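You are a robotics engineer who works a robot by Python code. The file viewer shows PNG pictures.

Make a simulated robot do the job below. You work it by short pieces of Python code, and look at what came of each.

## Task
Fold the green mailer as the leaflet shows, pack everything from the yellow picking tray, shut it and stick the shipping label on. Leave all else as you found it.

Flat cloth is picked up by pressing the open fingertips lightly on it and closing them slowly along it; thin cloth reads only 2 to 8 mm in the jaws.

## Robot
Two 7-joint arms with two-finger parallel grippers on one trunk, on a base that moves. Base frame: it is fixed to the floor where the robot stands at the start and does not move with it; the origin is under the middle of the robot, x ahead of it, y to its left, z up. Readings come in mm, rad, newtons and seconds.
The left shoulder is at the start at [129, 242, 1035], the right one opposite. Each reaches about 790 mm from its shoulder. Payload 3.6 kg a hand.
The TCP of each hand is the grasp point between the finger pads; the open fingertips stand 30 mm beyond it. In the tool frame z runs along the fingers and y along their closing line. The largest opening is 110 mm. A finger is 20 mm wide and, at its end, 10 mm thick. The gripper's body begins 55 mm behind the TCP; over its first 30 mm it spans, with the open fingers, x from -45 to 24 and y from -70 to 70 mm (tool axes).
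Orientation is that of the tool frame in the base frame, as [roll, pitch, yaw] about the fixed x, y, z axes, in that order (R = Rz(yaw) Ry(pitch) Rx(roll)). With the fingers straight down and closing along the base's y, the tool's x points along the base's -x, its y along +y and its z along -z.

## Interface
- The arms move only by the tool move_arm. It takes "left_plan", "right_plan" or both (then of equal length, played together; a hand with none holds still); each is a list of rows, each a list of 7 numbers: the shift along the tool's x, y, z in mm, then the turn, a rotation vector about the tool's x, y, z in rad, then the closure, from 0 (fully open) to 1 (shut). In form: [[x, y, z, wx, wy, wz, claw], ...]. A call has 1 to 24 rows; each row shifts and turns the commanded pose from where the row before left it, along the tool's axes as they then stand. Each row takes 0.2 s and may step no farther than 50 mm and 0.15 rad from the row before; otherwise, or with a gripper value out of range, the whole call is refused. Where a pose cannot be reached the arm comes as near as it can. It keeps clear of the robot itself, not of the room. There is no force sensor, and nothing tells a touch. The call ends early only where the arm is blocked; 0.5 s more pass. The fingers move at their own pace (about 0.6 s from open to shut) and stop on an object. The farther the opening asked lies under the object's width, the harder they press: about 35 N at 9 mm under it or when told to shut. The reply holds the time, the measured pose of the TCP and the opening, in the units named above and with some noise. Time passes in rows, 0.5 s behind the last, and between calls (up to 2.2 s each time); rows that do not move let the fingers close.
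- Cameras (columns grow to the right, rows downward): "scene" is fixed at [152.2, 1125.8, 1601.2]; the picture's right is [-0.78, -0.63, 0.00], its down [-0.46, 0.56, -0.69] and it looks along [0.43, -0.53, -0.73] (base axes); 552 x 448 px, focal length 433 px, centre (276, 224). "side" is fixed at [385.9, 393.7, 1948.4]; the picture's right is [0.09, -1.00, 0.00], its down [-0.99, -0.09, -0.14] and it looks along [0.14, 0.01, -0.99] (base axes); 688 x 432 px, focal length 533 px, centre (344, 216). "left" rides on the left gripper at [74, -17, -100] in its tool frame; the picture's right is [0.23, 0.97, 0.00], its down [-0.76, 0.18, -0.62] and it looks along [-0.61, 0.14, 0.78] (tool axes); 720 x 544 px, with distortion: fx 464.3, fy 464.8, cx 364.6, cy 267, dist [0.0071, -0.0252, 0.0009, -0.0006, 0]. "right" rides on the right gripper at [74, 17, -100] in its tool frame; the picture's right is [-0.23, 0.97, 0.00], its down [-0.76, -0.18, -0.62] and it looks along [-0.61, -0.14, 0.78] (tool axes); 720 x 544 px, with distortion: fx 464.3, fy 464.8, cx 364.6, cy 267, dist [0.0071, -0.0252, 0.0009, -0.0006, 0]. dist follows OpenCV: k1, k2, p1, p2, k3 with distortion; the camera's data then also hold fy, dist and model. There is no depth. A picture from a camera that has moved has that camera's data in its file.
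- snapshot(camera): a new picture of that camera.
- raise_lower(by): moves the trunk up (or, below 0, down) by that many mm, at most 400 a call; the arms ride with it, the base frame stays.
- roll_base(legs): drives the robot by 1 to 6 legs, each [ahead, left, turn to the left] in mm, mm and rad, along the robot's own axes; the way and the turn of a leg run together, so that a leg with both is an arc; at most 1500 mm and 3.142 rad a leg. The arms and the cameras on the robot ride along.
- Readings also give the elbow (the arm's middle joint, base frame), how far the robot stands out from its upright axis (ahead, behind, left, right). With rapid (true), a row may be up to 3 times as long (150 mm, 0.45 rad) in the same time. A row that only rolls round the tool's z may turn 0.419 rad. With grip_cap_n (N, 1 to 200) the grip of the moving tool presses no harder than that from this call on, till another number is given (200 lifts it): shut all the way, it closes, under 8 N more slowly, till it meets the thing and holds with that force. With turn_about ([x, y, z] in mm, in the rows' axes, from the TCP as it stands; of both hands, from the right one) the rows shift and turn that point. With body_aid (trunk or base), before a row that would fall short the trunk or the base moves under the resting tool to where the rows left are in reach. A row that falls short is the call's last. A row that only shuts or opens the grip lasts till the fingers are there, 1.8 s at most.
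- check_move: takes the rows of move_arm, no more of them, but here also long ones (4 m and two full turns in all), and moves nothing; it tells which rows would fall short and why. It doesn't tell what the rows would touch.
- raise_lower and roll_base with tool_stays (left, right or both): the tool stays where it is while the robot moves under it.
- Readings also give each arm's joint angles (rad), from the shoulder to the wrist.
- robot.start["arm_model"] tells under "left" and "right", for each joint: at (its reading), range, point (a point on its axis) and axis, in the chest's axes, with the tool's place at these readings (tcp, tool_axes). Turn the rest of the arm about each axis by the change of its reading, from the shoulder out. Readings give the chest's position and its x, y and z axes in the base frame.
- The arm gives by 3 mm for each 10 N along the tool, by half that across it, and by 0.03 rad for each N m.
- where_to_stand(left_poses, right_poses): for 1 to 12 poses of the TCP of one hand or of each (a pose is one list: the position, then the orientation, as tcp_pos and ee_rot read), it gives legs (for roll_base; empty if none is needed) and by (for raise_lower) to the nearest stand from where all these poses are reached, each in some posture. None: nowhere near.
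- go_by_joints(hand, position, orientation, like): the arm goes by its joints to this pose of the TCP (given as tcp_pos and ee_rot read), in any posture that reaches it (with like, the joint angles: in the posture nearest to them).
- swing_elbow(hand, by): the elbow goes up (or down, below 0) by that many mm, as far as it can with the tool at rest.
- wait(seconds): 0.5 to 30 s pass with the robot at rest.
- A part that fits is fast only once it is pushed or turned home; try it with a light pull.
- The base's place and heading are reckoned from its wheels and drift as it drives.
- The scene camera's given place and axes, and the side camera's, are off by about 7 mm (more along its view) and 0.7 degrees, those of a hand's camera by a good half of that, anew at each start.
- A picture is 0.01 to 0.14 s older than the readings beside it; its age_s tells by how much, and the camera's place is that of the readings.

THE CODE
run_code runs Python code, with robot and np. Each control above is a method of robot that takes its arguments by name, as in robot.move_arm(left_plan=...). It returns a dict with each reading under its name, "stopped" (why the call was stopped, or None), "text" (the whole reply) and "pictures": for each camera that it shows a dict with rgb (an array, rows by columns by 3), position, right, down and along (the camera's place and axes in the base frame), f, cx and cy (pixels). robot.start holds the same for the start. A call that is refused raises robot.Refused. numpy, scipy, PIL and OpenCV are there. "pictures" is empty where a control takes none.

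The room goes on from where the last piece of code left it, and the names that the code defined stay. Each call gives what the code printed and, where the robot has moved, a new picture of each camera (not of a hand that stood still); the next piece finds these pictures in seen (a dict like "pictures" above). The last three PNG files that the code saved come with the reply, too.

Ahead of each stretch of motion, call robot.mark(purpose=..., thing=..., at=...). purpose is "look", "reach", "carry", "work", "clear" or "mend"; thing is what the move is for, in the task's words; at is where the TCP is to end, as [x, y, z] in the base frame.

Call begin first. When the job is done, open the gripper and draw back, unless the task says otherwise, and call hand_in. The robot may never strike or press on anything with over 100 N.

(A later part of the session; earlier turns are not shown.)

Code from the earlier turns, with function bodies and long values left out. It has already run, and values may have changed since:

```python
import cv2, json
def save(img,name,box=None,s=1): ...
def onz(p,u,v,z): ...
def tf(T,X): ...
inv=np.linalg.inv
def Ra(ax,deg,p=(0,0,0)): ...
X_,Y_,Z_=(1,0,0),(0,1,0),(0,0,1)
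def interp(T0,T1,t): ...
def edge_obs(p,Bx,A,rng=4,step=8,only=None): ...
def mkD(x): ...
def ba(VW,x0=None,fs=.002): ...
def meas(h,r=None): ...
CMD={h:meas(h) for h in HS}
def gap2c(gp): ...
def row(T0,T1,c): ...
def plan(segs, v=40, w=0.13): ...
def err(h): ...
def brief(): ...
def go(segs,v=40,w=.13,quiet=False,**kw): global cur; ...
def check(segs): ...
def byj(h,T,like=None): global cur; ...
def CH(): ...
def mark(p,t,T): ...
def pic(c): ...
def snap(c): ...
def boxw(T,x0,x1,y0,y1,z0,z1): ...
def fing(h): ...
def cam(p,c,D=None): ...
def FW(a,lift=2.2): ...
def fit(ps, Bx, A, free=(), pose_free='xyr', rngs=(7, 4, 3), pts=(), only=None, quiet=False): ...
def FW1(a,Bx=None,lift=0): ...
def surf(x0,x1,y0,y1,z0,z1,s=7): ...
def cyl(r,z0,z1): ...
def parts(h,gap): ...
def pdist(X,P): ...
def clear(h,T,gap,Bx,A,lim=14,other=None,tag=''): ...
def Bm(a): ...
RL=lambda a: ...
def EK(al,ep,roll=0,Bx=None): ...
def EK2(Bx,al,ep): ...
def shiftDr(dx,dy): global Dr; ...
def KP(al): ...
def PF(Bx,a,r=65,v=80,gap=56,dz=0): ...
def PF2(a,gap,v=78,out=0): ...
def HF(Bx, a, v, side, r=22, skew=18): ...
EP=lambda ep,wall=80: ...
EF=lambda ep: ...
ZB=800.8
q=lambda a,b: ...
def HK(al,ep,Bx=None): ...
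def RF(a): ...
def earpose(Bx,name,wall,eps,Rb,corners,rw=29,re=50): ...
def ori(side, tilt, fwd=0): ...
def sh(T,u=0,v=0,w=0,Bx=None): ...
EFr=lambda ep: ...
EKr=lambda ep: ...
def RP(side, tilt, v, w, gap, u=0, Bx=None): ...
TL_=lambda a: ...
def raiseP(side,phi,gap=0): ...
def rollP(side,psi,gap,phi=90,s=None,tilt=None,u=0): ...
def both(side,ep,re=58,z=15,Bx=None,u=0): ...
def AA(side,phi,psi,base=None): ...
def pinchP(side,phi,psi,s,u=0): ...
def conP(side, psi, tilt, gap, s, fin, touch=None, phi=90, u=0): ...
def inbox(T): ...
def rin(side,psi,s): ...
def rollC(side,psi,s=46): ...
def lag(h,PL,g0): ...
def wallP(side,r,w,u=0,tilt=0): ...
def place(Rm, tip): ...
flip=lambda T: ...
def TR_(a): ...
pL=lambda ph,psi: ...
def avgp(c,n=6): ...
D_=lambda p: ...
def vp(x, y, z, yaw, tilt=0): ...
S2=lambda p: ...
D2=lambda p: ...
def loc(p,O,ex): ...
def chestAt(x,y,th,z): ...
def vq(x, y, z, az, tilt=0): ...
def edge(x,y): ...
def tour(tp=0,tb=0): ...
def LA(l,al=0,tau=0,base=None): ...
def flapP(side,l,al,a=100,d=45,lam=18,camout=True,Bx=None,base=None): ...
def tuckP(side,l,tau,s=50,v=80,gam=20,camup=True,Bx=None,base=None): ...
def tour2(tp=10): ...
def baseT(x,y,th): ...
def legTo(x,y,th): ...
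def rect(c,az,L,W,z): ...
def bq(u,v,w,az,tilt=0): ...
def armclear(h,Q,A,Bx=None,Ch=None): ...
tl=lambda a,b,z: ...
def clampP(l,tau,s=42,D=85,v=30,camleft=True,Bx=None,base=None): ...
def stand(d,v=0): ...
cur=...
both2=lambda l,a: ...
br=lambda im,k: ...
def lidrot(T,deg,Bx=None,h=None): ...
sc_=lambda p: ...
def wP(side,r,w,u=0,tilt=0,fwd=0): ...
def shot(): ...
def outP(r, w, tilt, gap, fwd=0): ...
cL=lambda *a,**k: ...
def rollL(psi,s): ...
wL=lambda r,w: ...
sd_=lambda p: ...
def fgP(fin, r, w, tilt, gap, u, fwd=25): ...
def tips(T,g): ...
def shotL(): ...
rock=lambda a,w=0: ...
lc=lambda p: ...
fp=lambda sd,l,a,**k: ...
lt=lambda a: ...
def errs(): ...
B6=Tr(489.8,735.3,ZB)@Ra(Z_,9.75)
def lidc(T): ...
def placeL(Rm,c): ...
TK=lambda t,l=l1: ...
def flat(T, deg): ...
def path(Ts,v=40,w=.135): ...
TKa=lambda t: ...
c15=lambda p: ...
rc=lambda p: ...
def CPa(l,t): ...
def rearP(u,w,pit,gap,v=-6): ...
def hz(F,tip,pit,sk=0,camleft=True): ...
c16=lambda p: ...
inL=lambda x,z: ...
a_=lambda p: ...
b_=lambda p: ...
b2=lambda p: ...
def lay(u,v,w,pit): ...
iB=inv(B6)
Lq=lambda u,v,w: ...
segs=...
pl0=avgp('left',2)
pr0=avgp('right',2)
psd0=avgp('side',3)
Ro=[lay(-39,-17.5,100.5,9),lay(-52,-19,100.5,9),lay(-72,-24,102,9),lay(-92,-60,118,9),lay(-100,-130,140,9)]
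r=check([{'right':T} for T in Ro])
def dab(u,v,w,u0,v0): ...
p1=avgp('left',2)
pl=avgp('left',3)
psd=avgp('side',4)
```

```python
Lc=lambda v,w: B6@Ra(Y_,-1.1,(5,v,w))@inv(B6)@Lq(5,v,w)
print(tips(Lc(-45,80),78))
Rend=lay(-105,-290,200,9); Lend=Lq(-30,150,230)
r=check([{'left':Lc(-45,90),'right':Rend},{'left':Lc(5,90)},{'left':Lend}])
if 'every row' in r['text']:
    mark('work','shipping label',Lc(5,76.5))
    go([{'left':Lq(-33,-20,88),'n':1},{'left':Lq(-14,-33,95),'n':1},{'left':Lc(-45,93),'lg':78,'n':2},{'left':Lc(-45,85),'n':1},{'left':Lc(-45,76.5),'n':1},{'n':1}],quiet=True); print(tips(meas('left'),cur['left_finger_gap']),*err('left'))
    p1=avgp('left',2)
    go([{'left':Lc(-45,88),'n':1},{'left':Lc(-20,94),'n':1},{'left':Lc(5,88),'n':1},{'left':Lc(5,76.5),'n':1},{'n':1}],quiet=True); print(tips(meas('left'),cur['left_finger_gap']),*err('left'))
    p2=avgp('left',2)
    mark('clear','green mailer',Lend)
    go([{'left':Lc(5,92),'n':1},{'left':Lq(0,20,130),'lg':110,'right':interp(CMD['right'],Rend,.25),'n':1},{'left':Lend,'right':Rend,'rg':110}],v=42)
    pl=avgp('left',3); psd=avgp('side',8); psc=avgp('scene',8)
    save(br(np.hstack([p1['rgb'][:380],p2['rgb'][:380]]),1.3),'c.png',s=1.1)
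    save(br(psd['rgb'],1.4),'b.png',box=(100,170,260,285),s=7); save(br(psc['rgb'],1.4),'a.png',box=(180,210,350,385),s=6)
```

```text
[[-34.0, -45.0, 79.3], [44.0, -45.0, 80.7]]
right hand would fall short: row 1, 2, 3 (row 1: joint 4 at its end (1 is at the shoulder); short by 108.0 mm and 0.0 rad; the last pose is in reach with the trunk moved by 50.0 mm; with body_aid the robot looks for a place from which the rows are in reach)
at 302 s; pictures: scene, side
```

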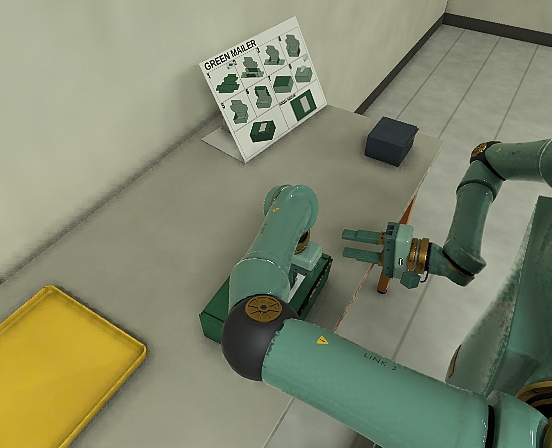

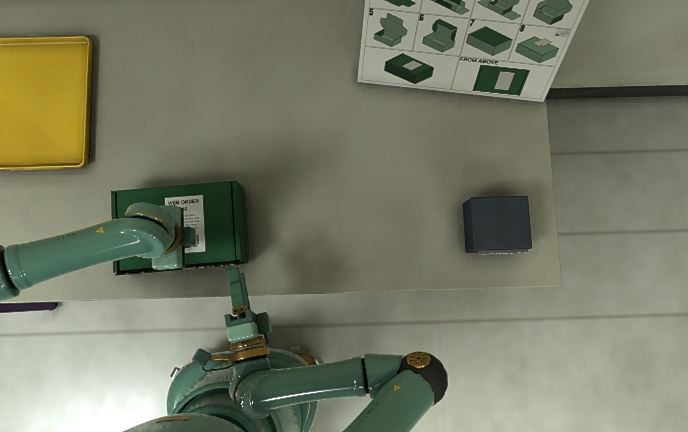

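```python
Rend=lay(-55,-340,148,9)
r=check([{'left':Lc(-45,90),'right':Rend},{'left':Lc(5,90)},{'left':Lend}])
if 'every row' in r['text']:
    mark('work','shipping label',Lc(5,76.5))
    go([{'left':Lq(-33,-20,88),'n':1},{'left':Lq(-14,-33,95),'n':1},{'left':Lc(-45,93),'lg':78,'n':2},{'left':Lc(-45,85),'n':1},{'left':Lc(-45,76.5),'n':1},{'n':1}],quiet=True); print(tips(meas('left'),cur['left_finger_gap']),*err('left'))
    p1=avgp('left',2)
    go([{'left':Lc(-45,88),'n':1},{'left':Lc(-20,94),'n':1},{'left':Lc(5,88),'n':1},{'left':Lc(5,76.5),'n':1},{'n':1}],quiet=True); print(tips(meas('left'),cur['left_finger_gap']),*err('left'))
    p2=avgp('left',2)
    mark('clear','green mailer',Lend)
    Ra_=CMD['right']; La_=Lq(0,20,130)
    go([{'left':Lc(5,92),'right':interp(Ra_,Rend,.1),'n':1},{'left':La_,'lg':110,'right':interp(Ra_,Rend,.28),'n':1},{'left':interp(La_,Lend,.4),'right':interp(Ra_,Rend,.6),'n':2},{'left':Lend,'right':Rend,'rg':110}],v=42)
    pl=avgp('left',3); psd=avgp('side',8); psc=avgp('scene',8)
    save(br(np.hstack([p1['rgb'][:380],p2['rgb'][:380]]),1.3),'c.png',s=1.1)
    save(br(psd['rgb'],1.4),'b.png',box=(100,170,260,285),s=7); save(br(psc['rgb'],1.4),'a.png',box=(180,210,350,385),s=6)
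```

```text
every row is in reach
[[-34.7, -46.2, 80.0], [43.4, -46.3, 82.2]] [-0.8 -1.3  4.6] [-0.1 -0.6 -0.1]
[[-34.9, 3.2, 79.8], [43.6, 2.9, 82.0]] [-0.6 -1.9  4.4] [-0.2 -0.6 -0.2]
rows 7
t 307.4 stopped: None chest z 1201.5
  left [ 433.3  879.2 1058.5] err [-1.6  1.2 -2.3] [-0.1 -0.1 -0.2] gap 110.0 q [1.95, 0.61, -1.74, 1.76, 2.34, -1.83, 0.13] elb [ 240. 1103. 1261.]
  right [463.9 381.6 952.5] err [-1.1 -0.2 -0.9] [-0.3  0.1  0.2] gap 110.3 q [0.92, 1.5, -1.66, 2.26, 1.84, 1.02, 0.41] elb [ 167.  131. 1160.]
at 307 s; pictures: scene, right, left, side, c.png, b.png, a.png
```

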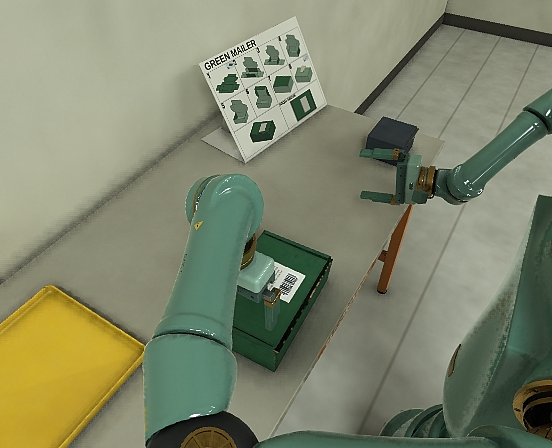

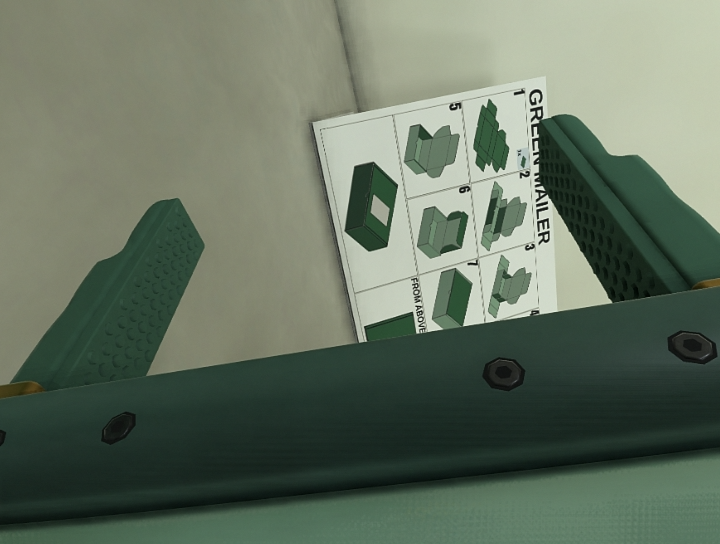

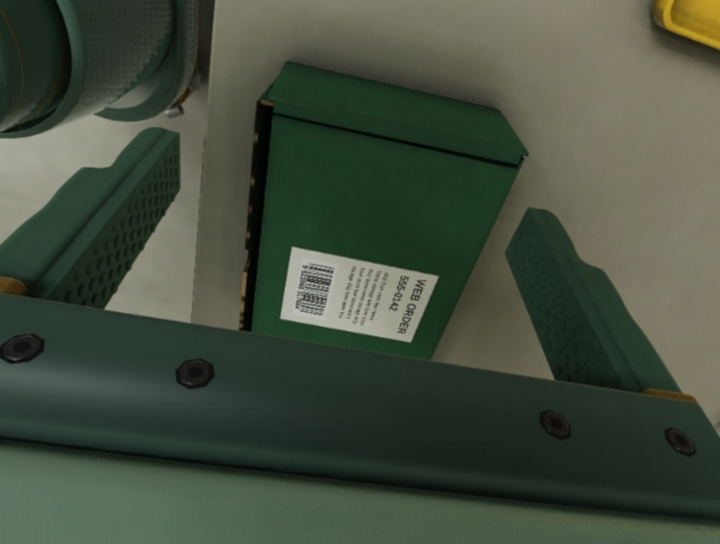

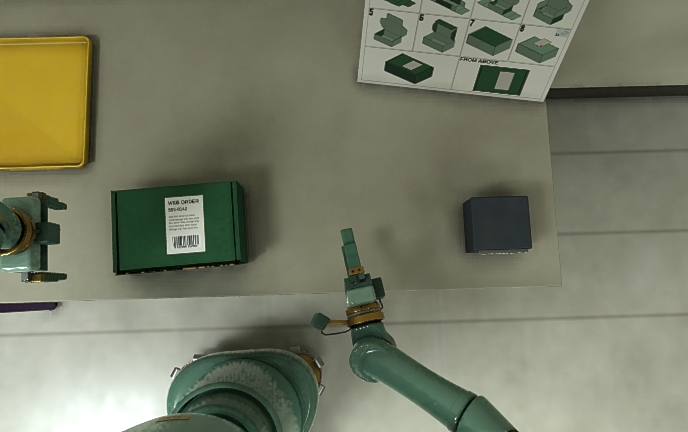

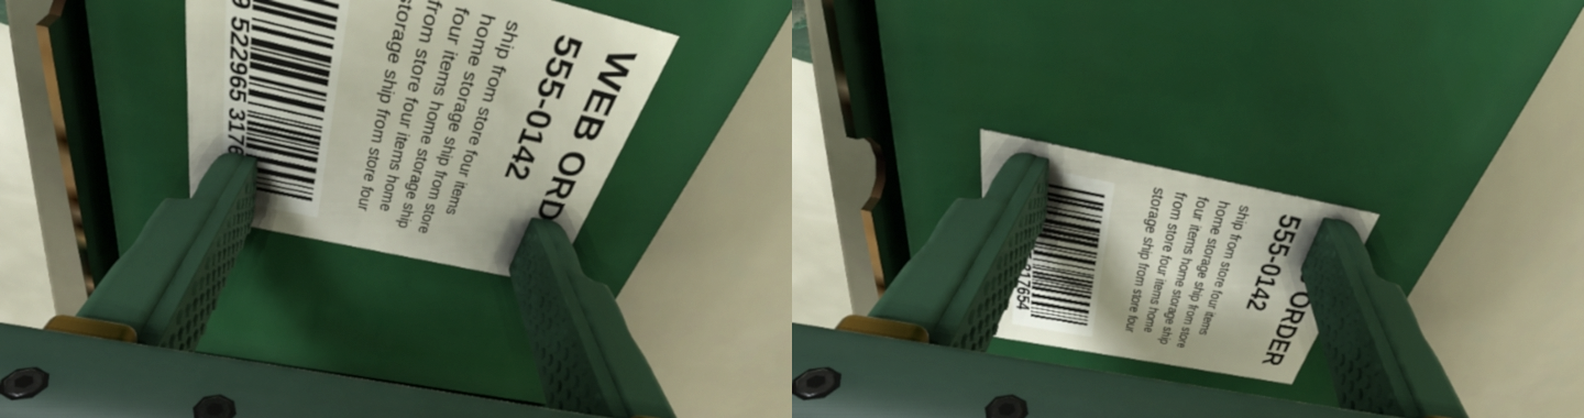

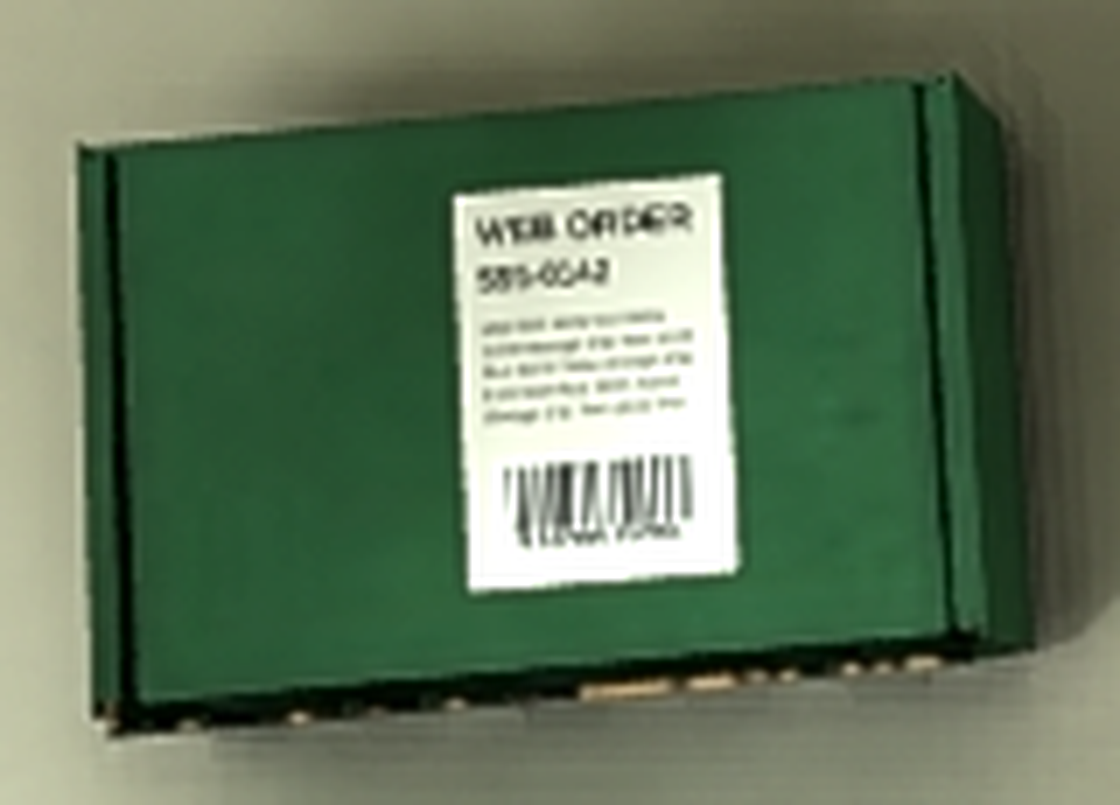

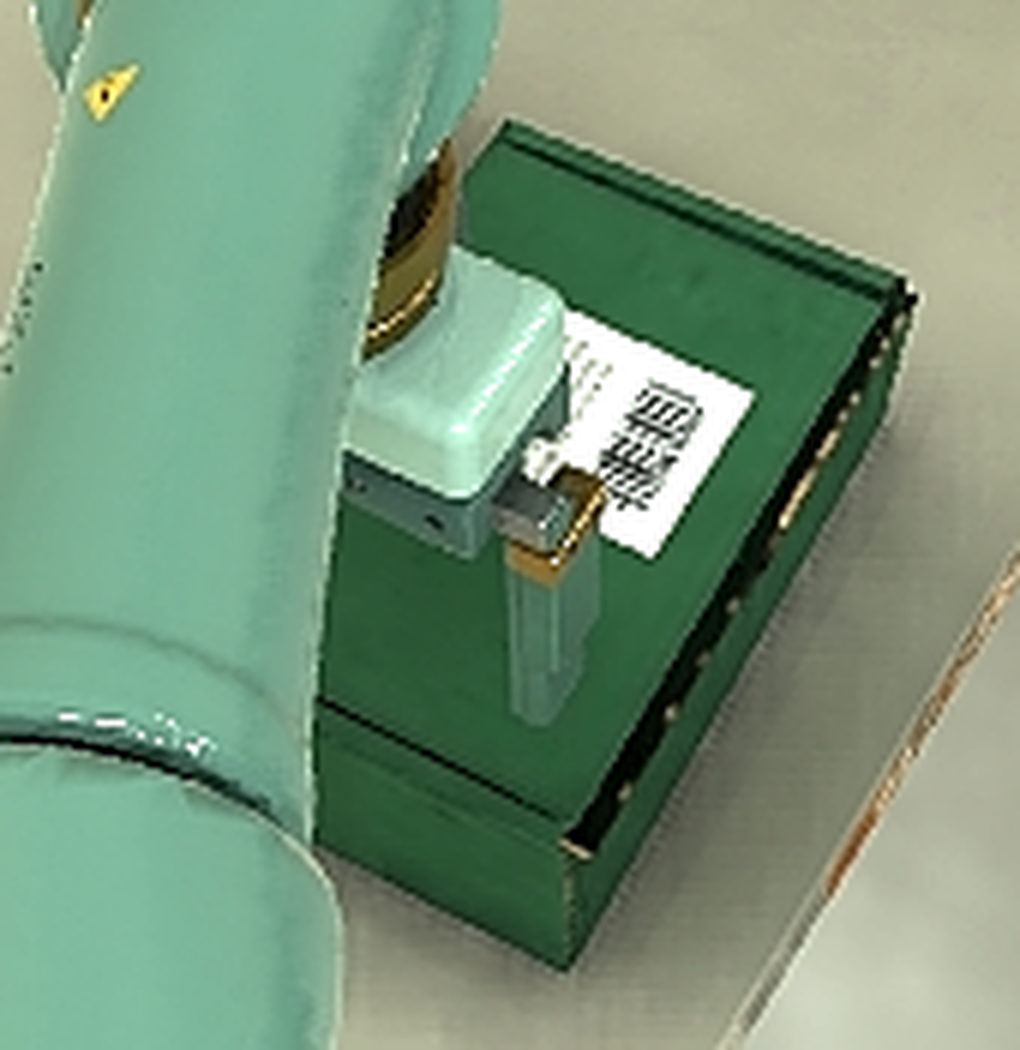

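```python
before=avgp('left',4)
cur=robot.wait(seconds=4)
pl=avgp('left',6); psd=avgp('side',8); psc=avgp('scene',8)
lidK=np.array([tf(iB,onz(psd,*b2(p),ZB+w)) for p,w in (((117,152),83),((916,85),83),((947,636),80),((136,706),80))])
labK=np.array([tf(iB,onz(psd,*b2(p),ZB+w)) for p,w in (((453,196),82.5),((722,174),82.5),((740,572),80.3),((470,593),80.3))])
d=labK[0]+labK[1]-labK[2]-labK[3]; e=lidK[0]+lidK[1]-lidK[2]-lidK[3]
print('label - lid centre',(labK.mean(0)-lidK.mean(0)).round(1),'skew',np.degrees(np.arctan2(d[1],d[0])-np.arctan2(e[1],e[0])).round(1))
print('change while waiting',np.abs(cv2.GaussianBlur(before['rgb'].astype(np.float32),(0,0),1.5)-cv2.GaussianBlur(pl['rgb'].astype(np.float32),(0,0),1.5))[40:350,230:540].max())
save(br(pl['rgb'],2),'c.png',box=(220,40,550,370),s=3.2)
s0=robot.start['pictures']
save(np.vstack([s0['side']['rgb'],psd['rgb']]),'a.png',s=1.3); save(np.hstack([s0['scene']['rgb'],psc['rgb']]),'b.png',s=1.3)
```

```text
label - lid centre [  1.3 -19.   -0.1] skew -0.2
change while waiting 9.88269
at 311 s; pictures: scene, side, c.png, a.png, b.png
```

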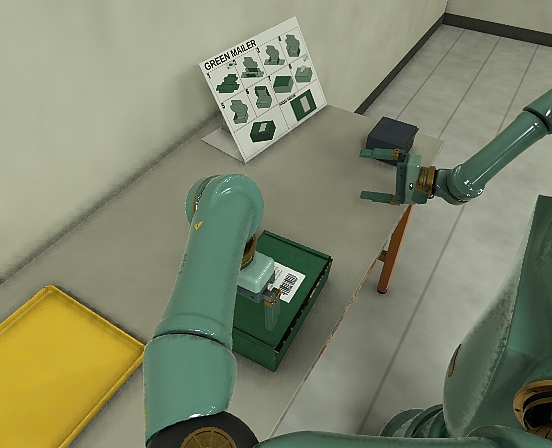

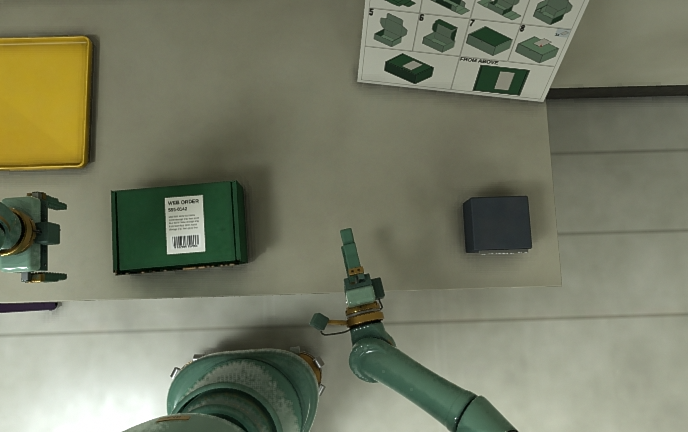

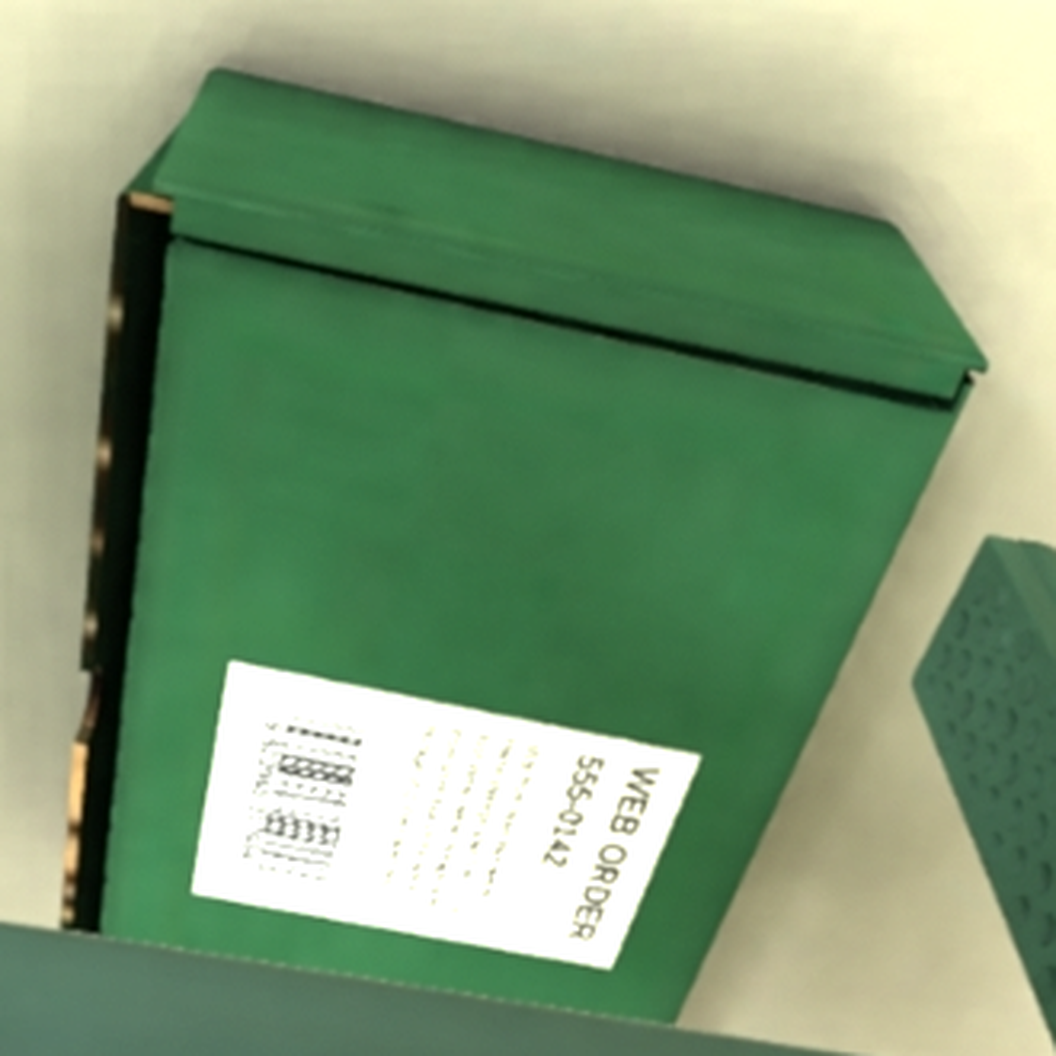

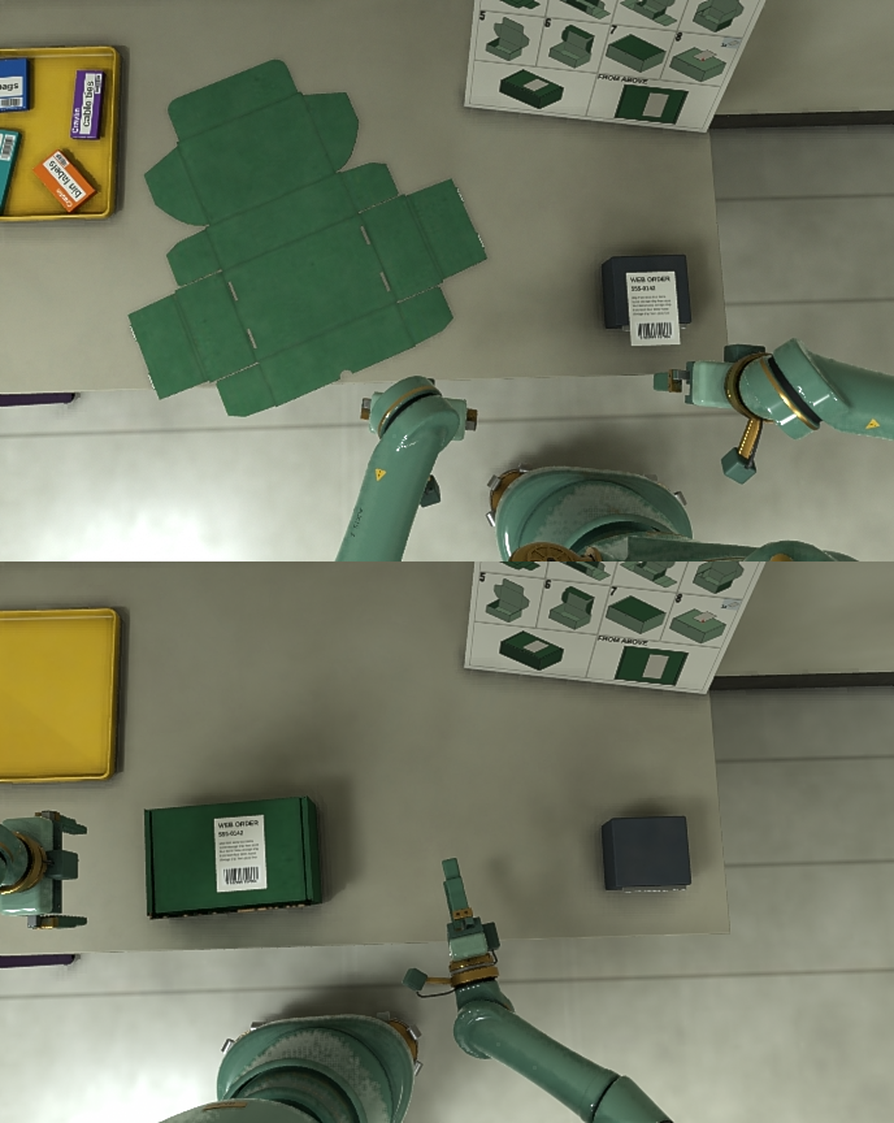

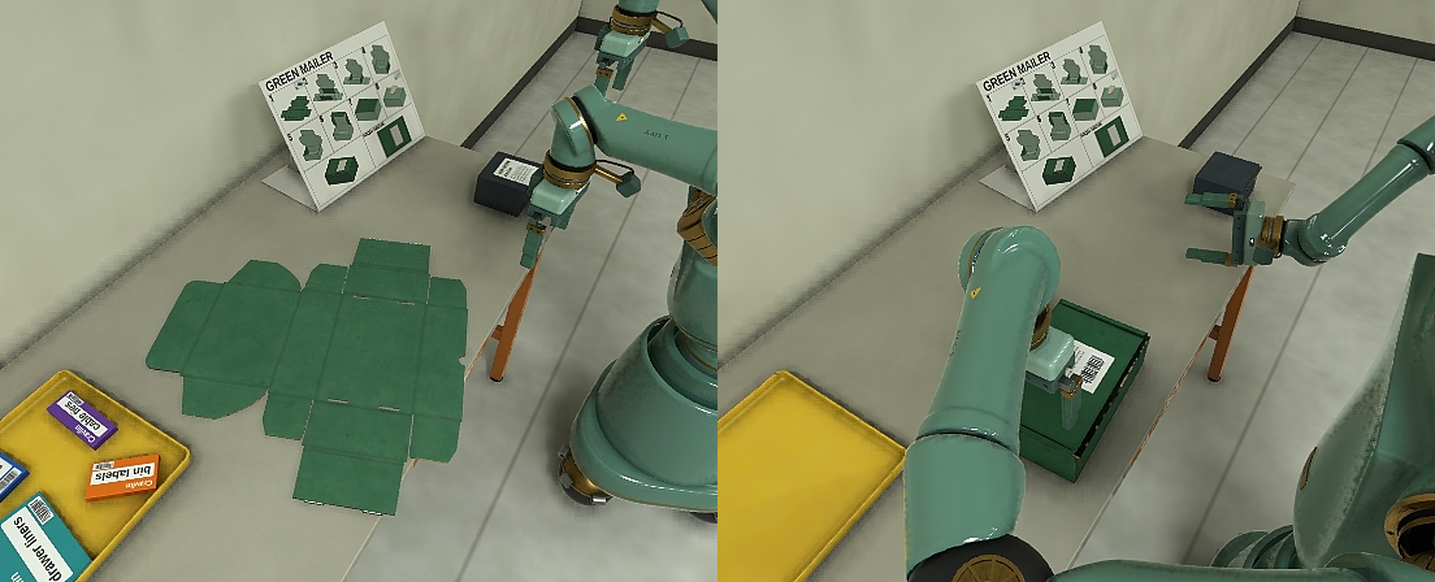

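Request:
hand_in()

```text
Handed in.
```

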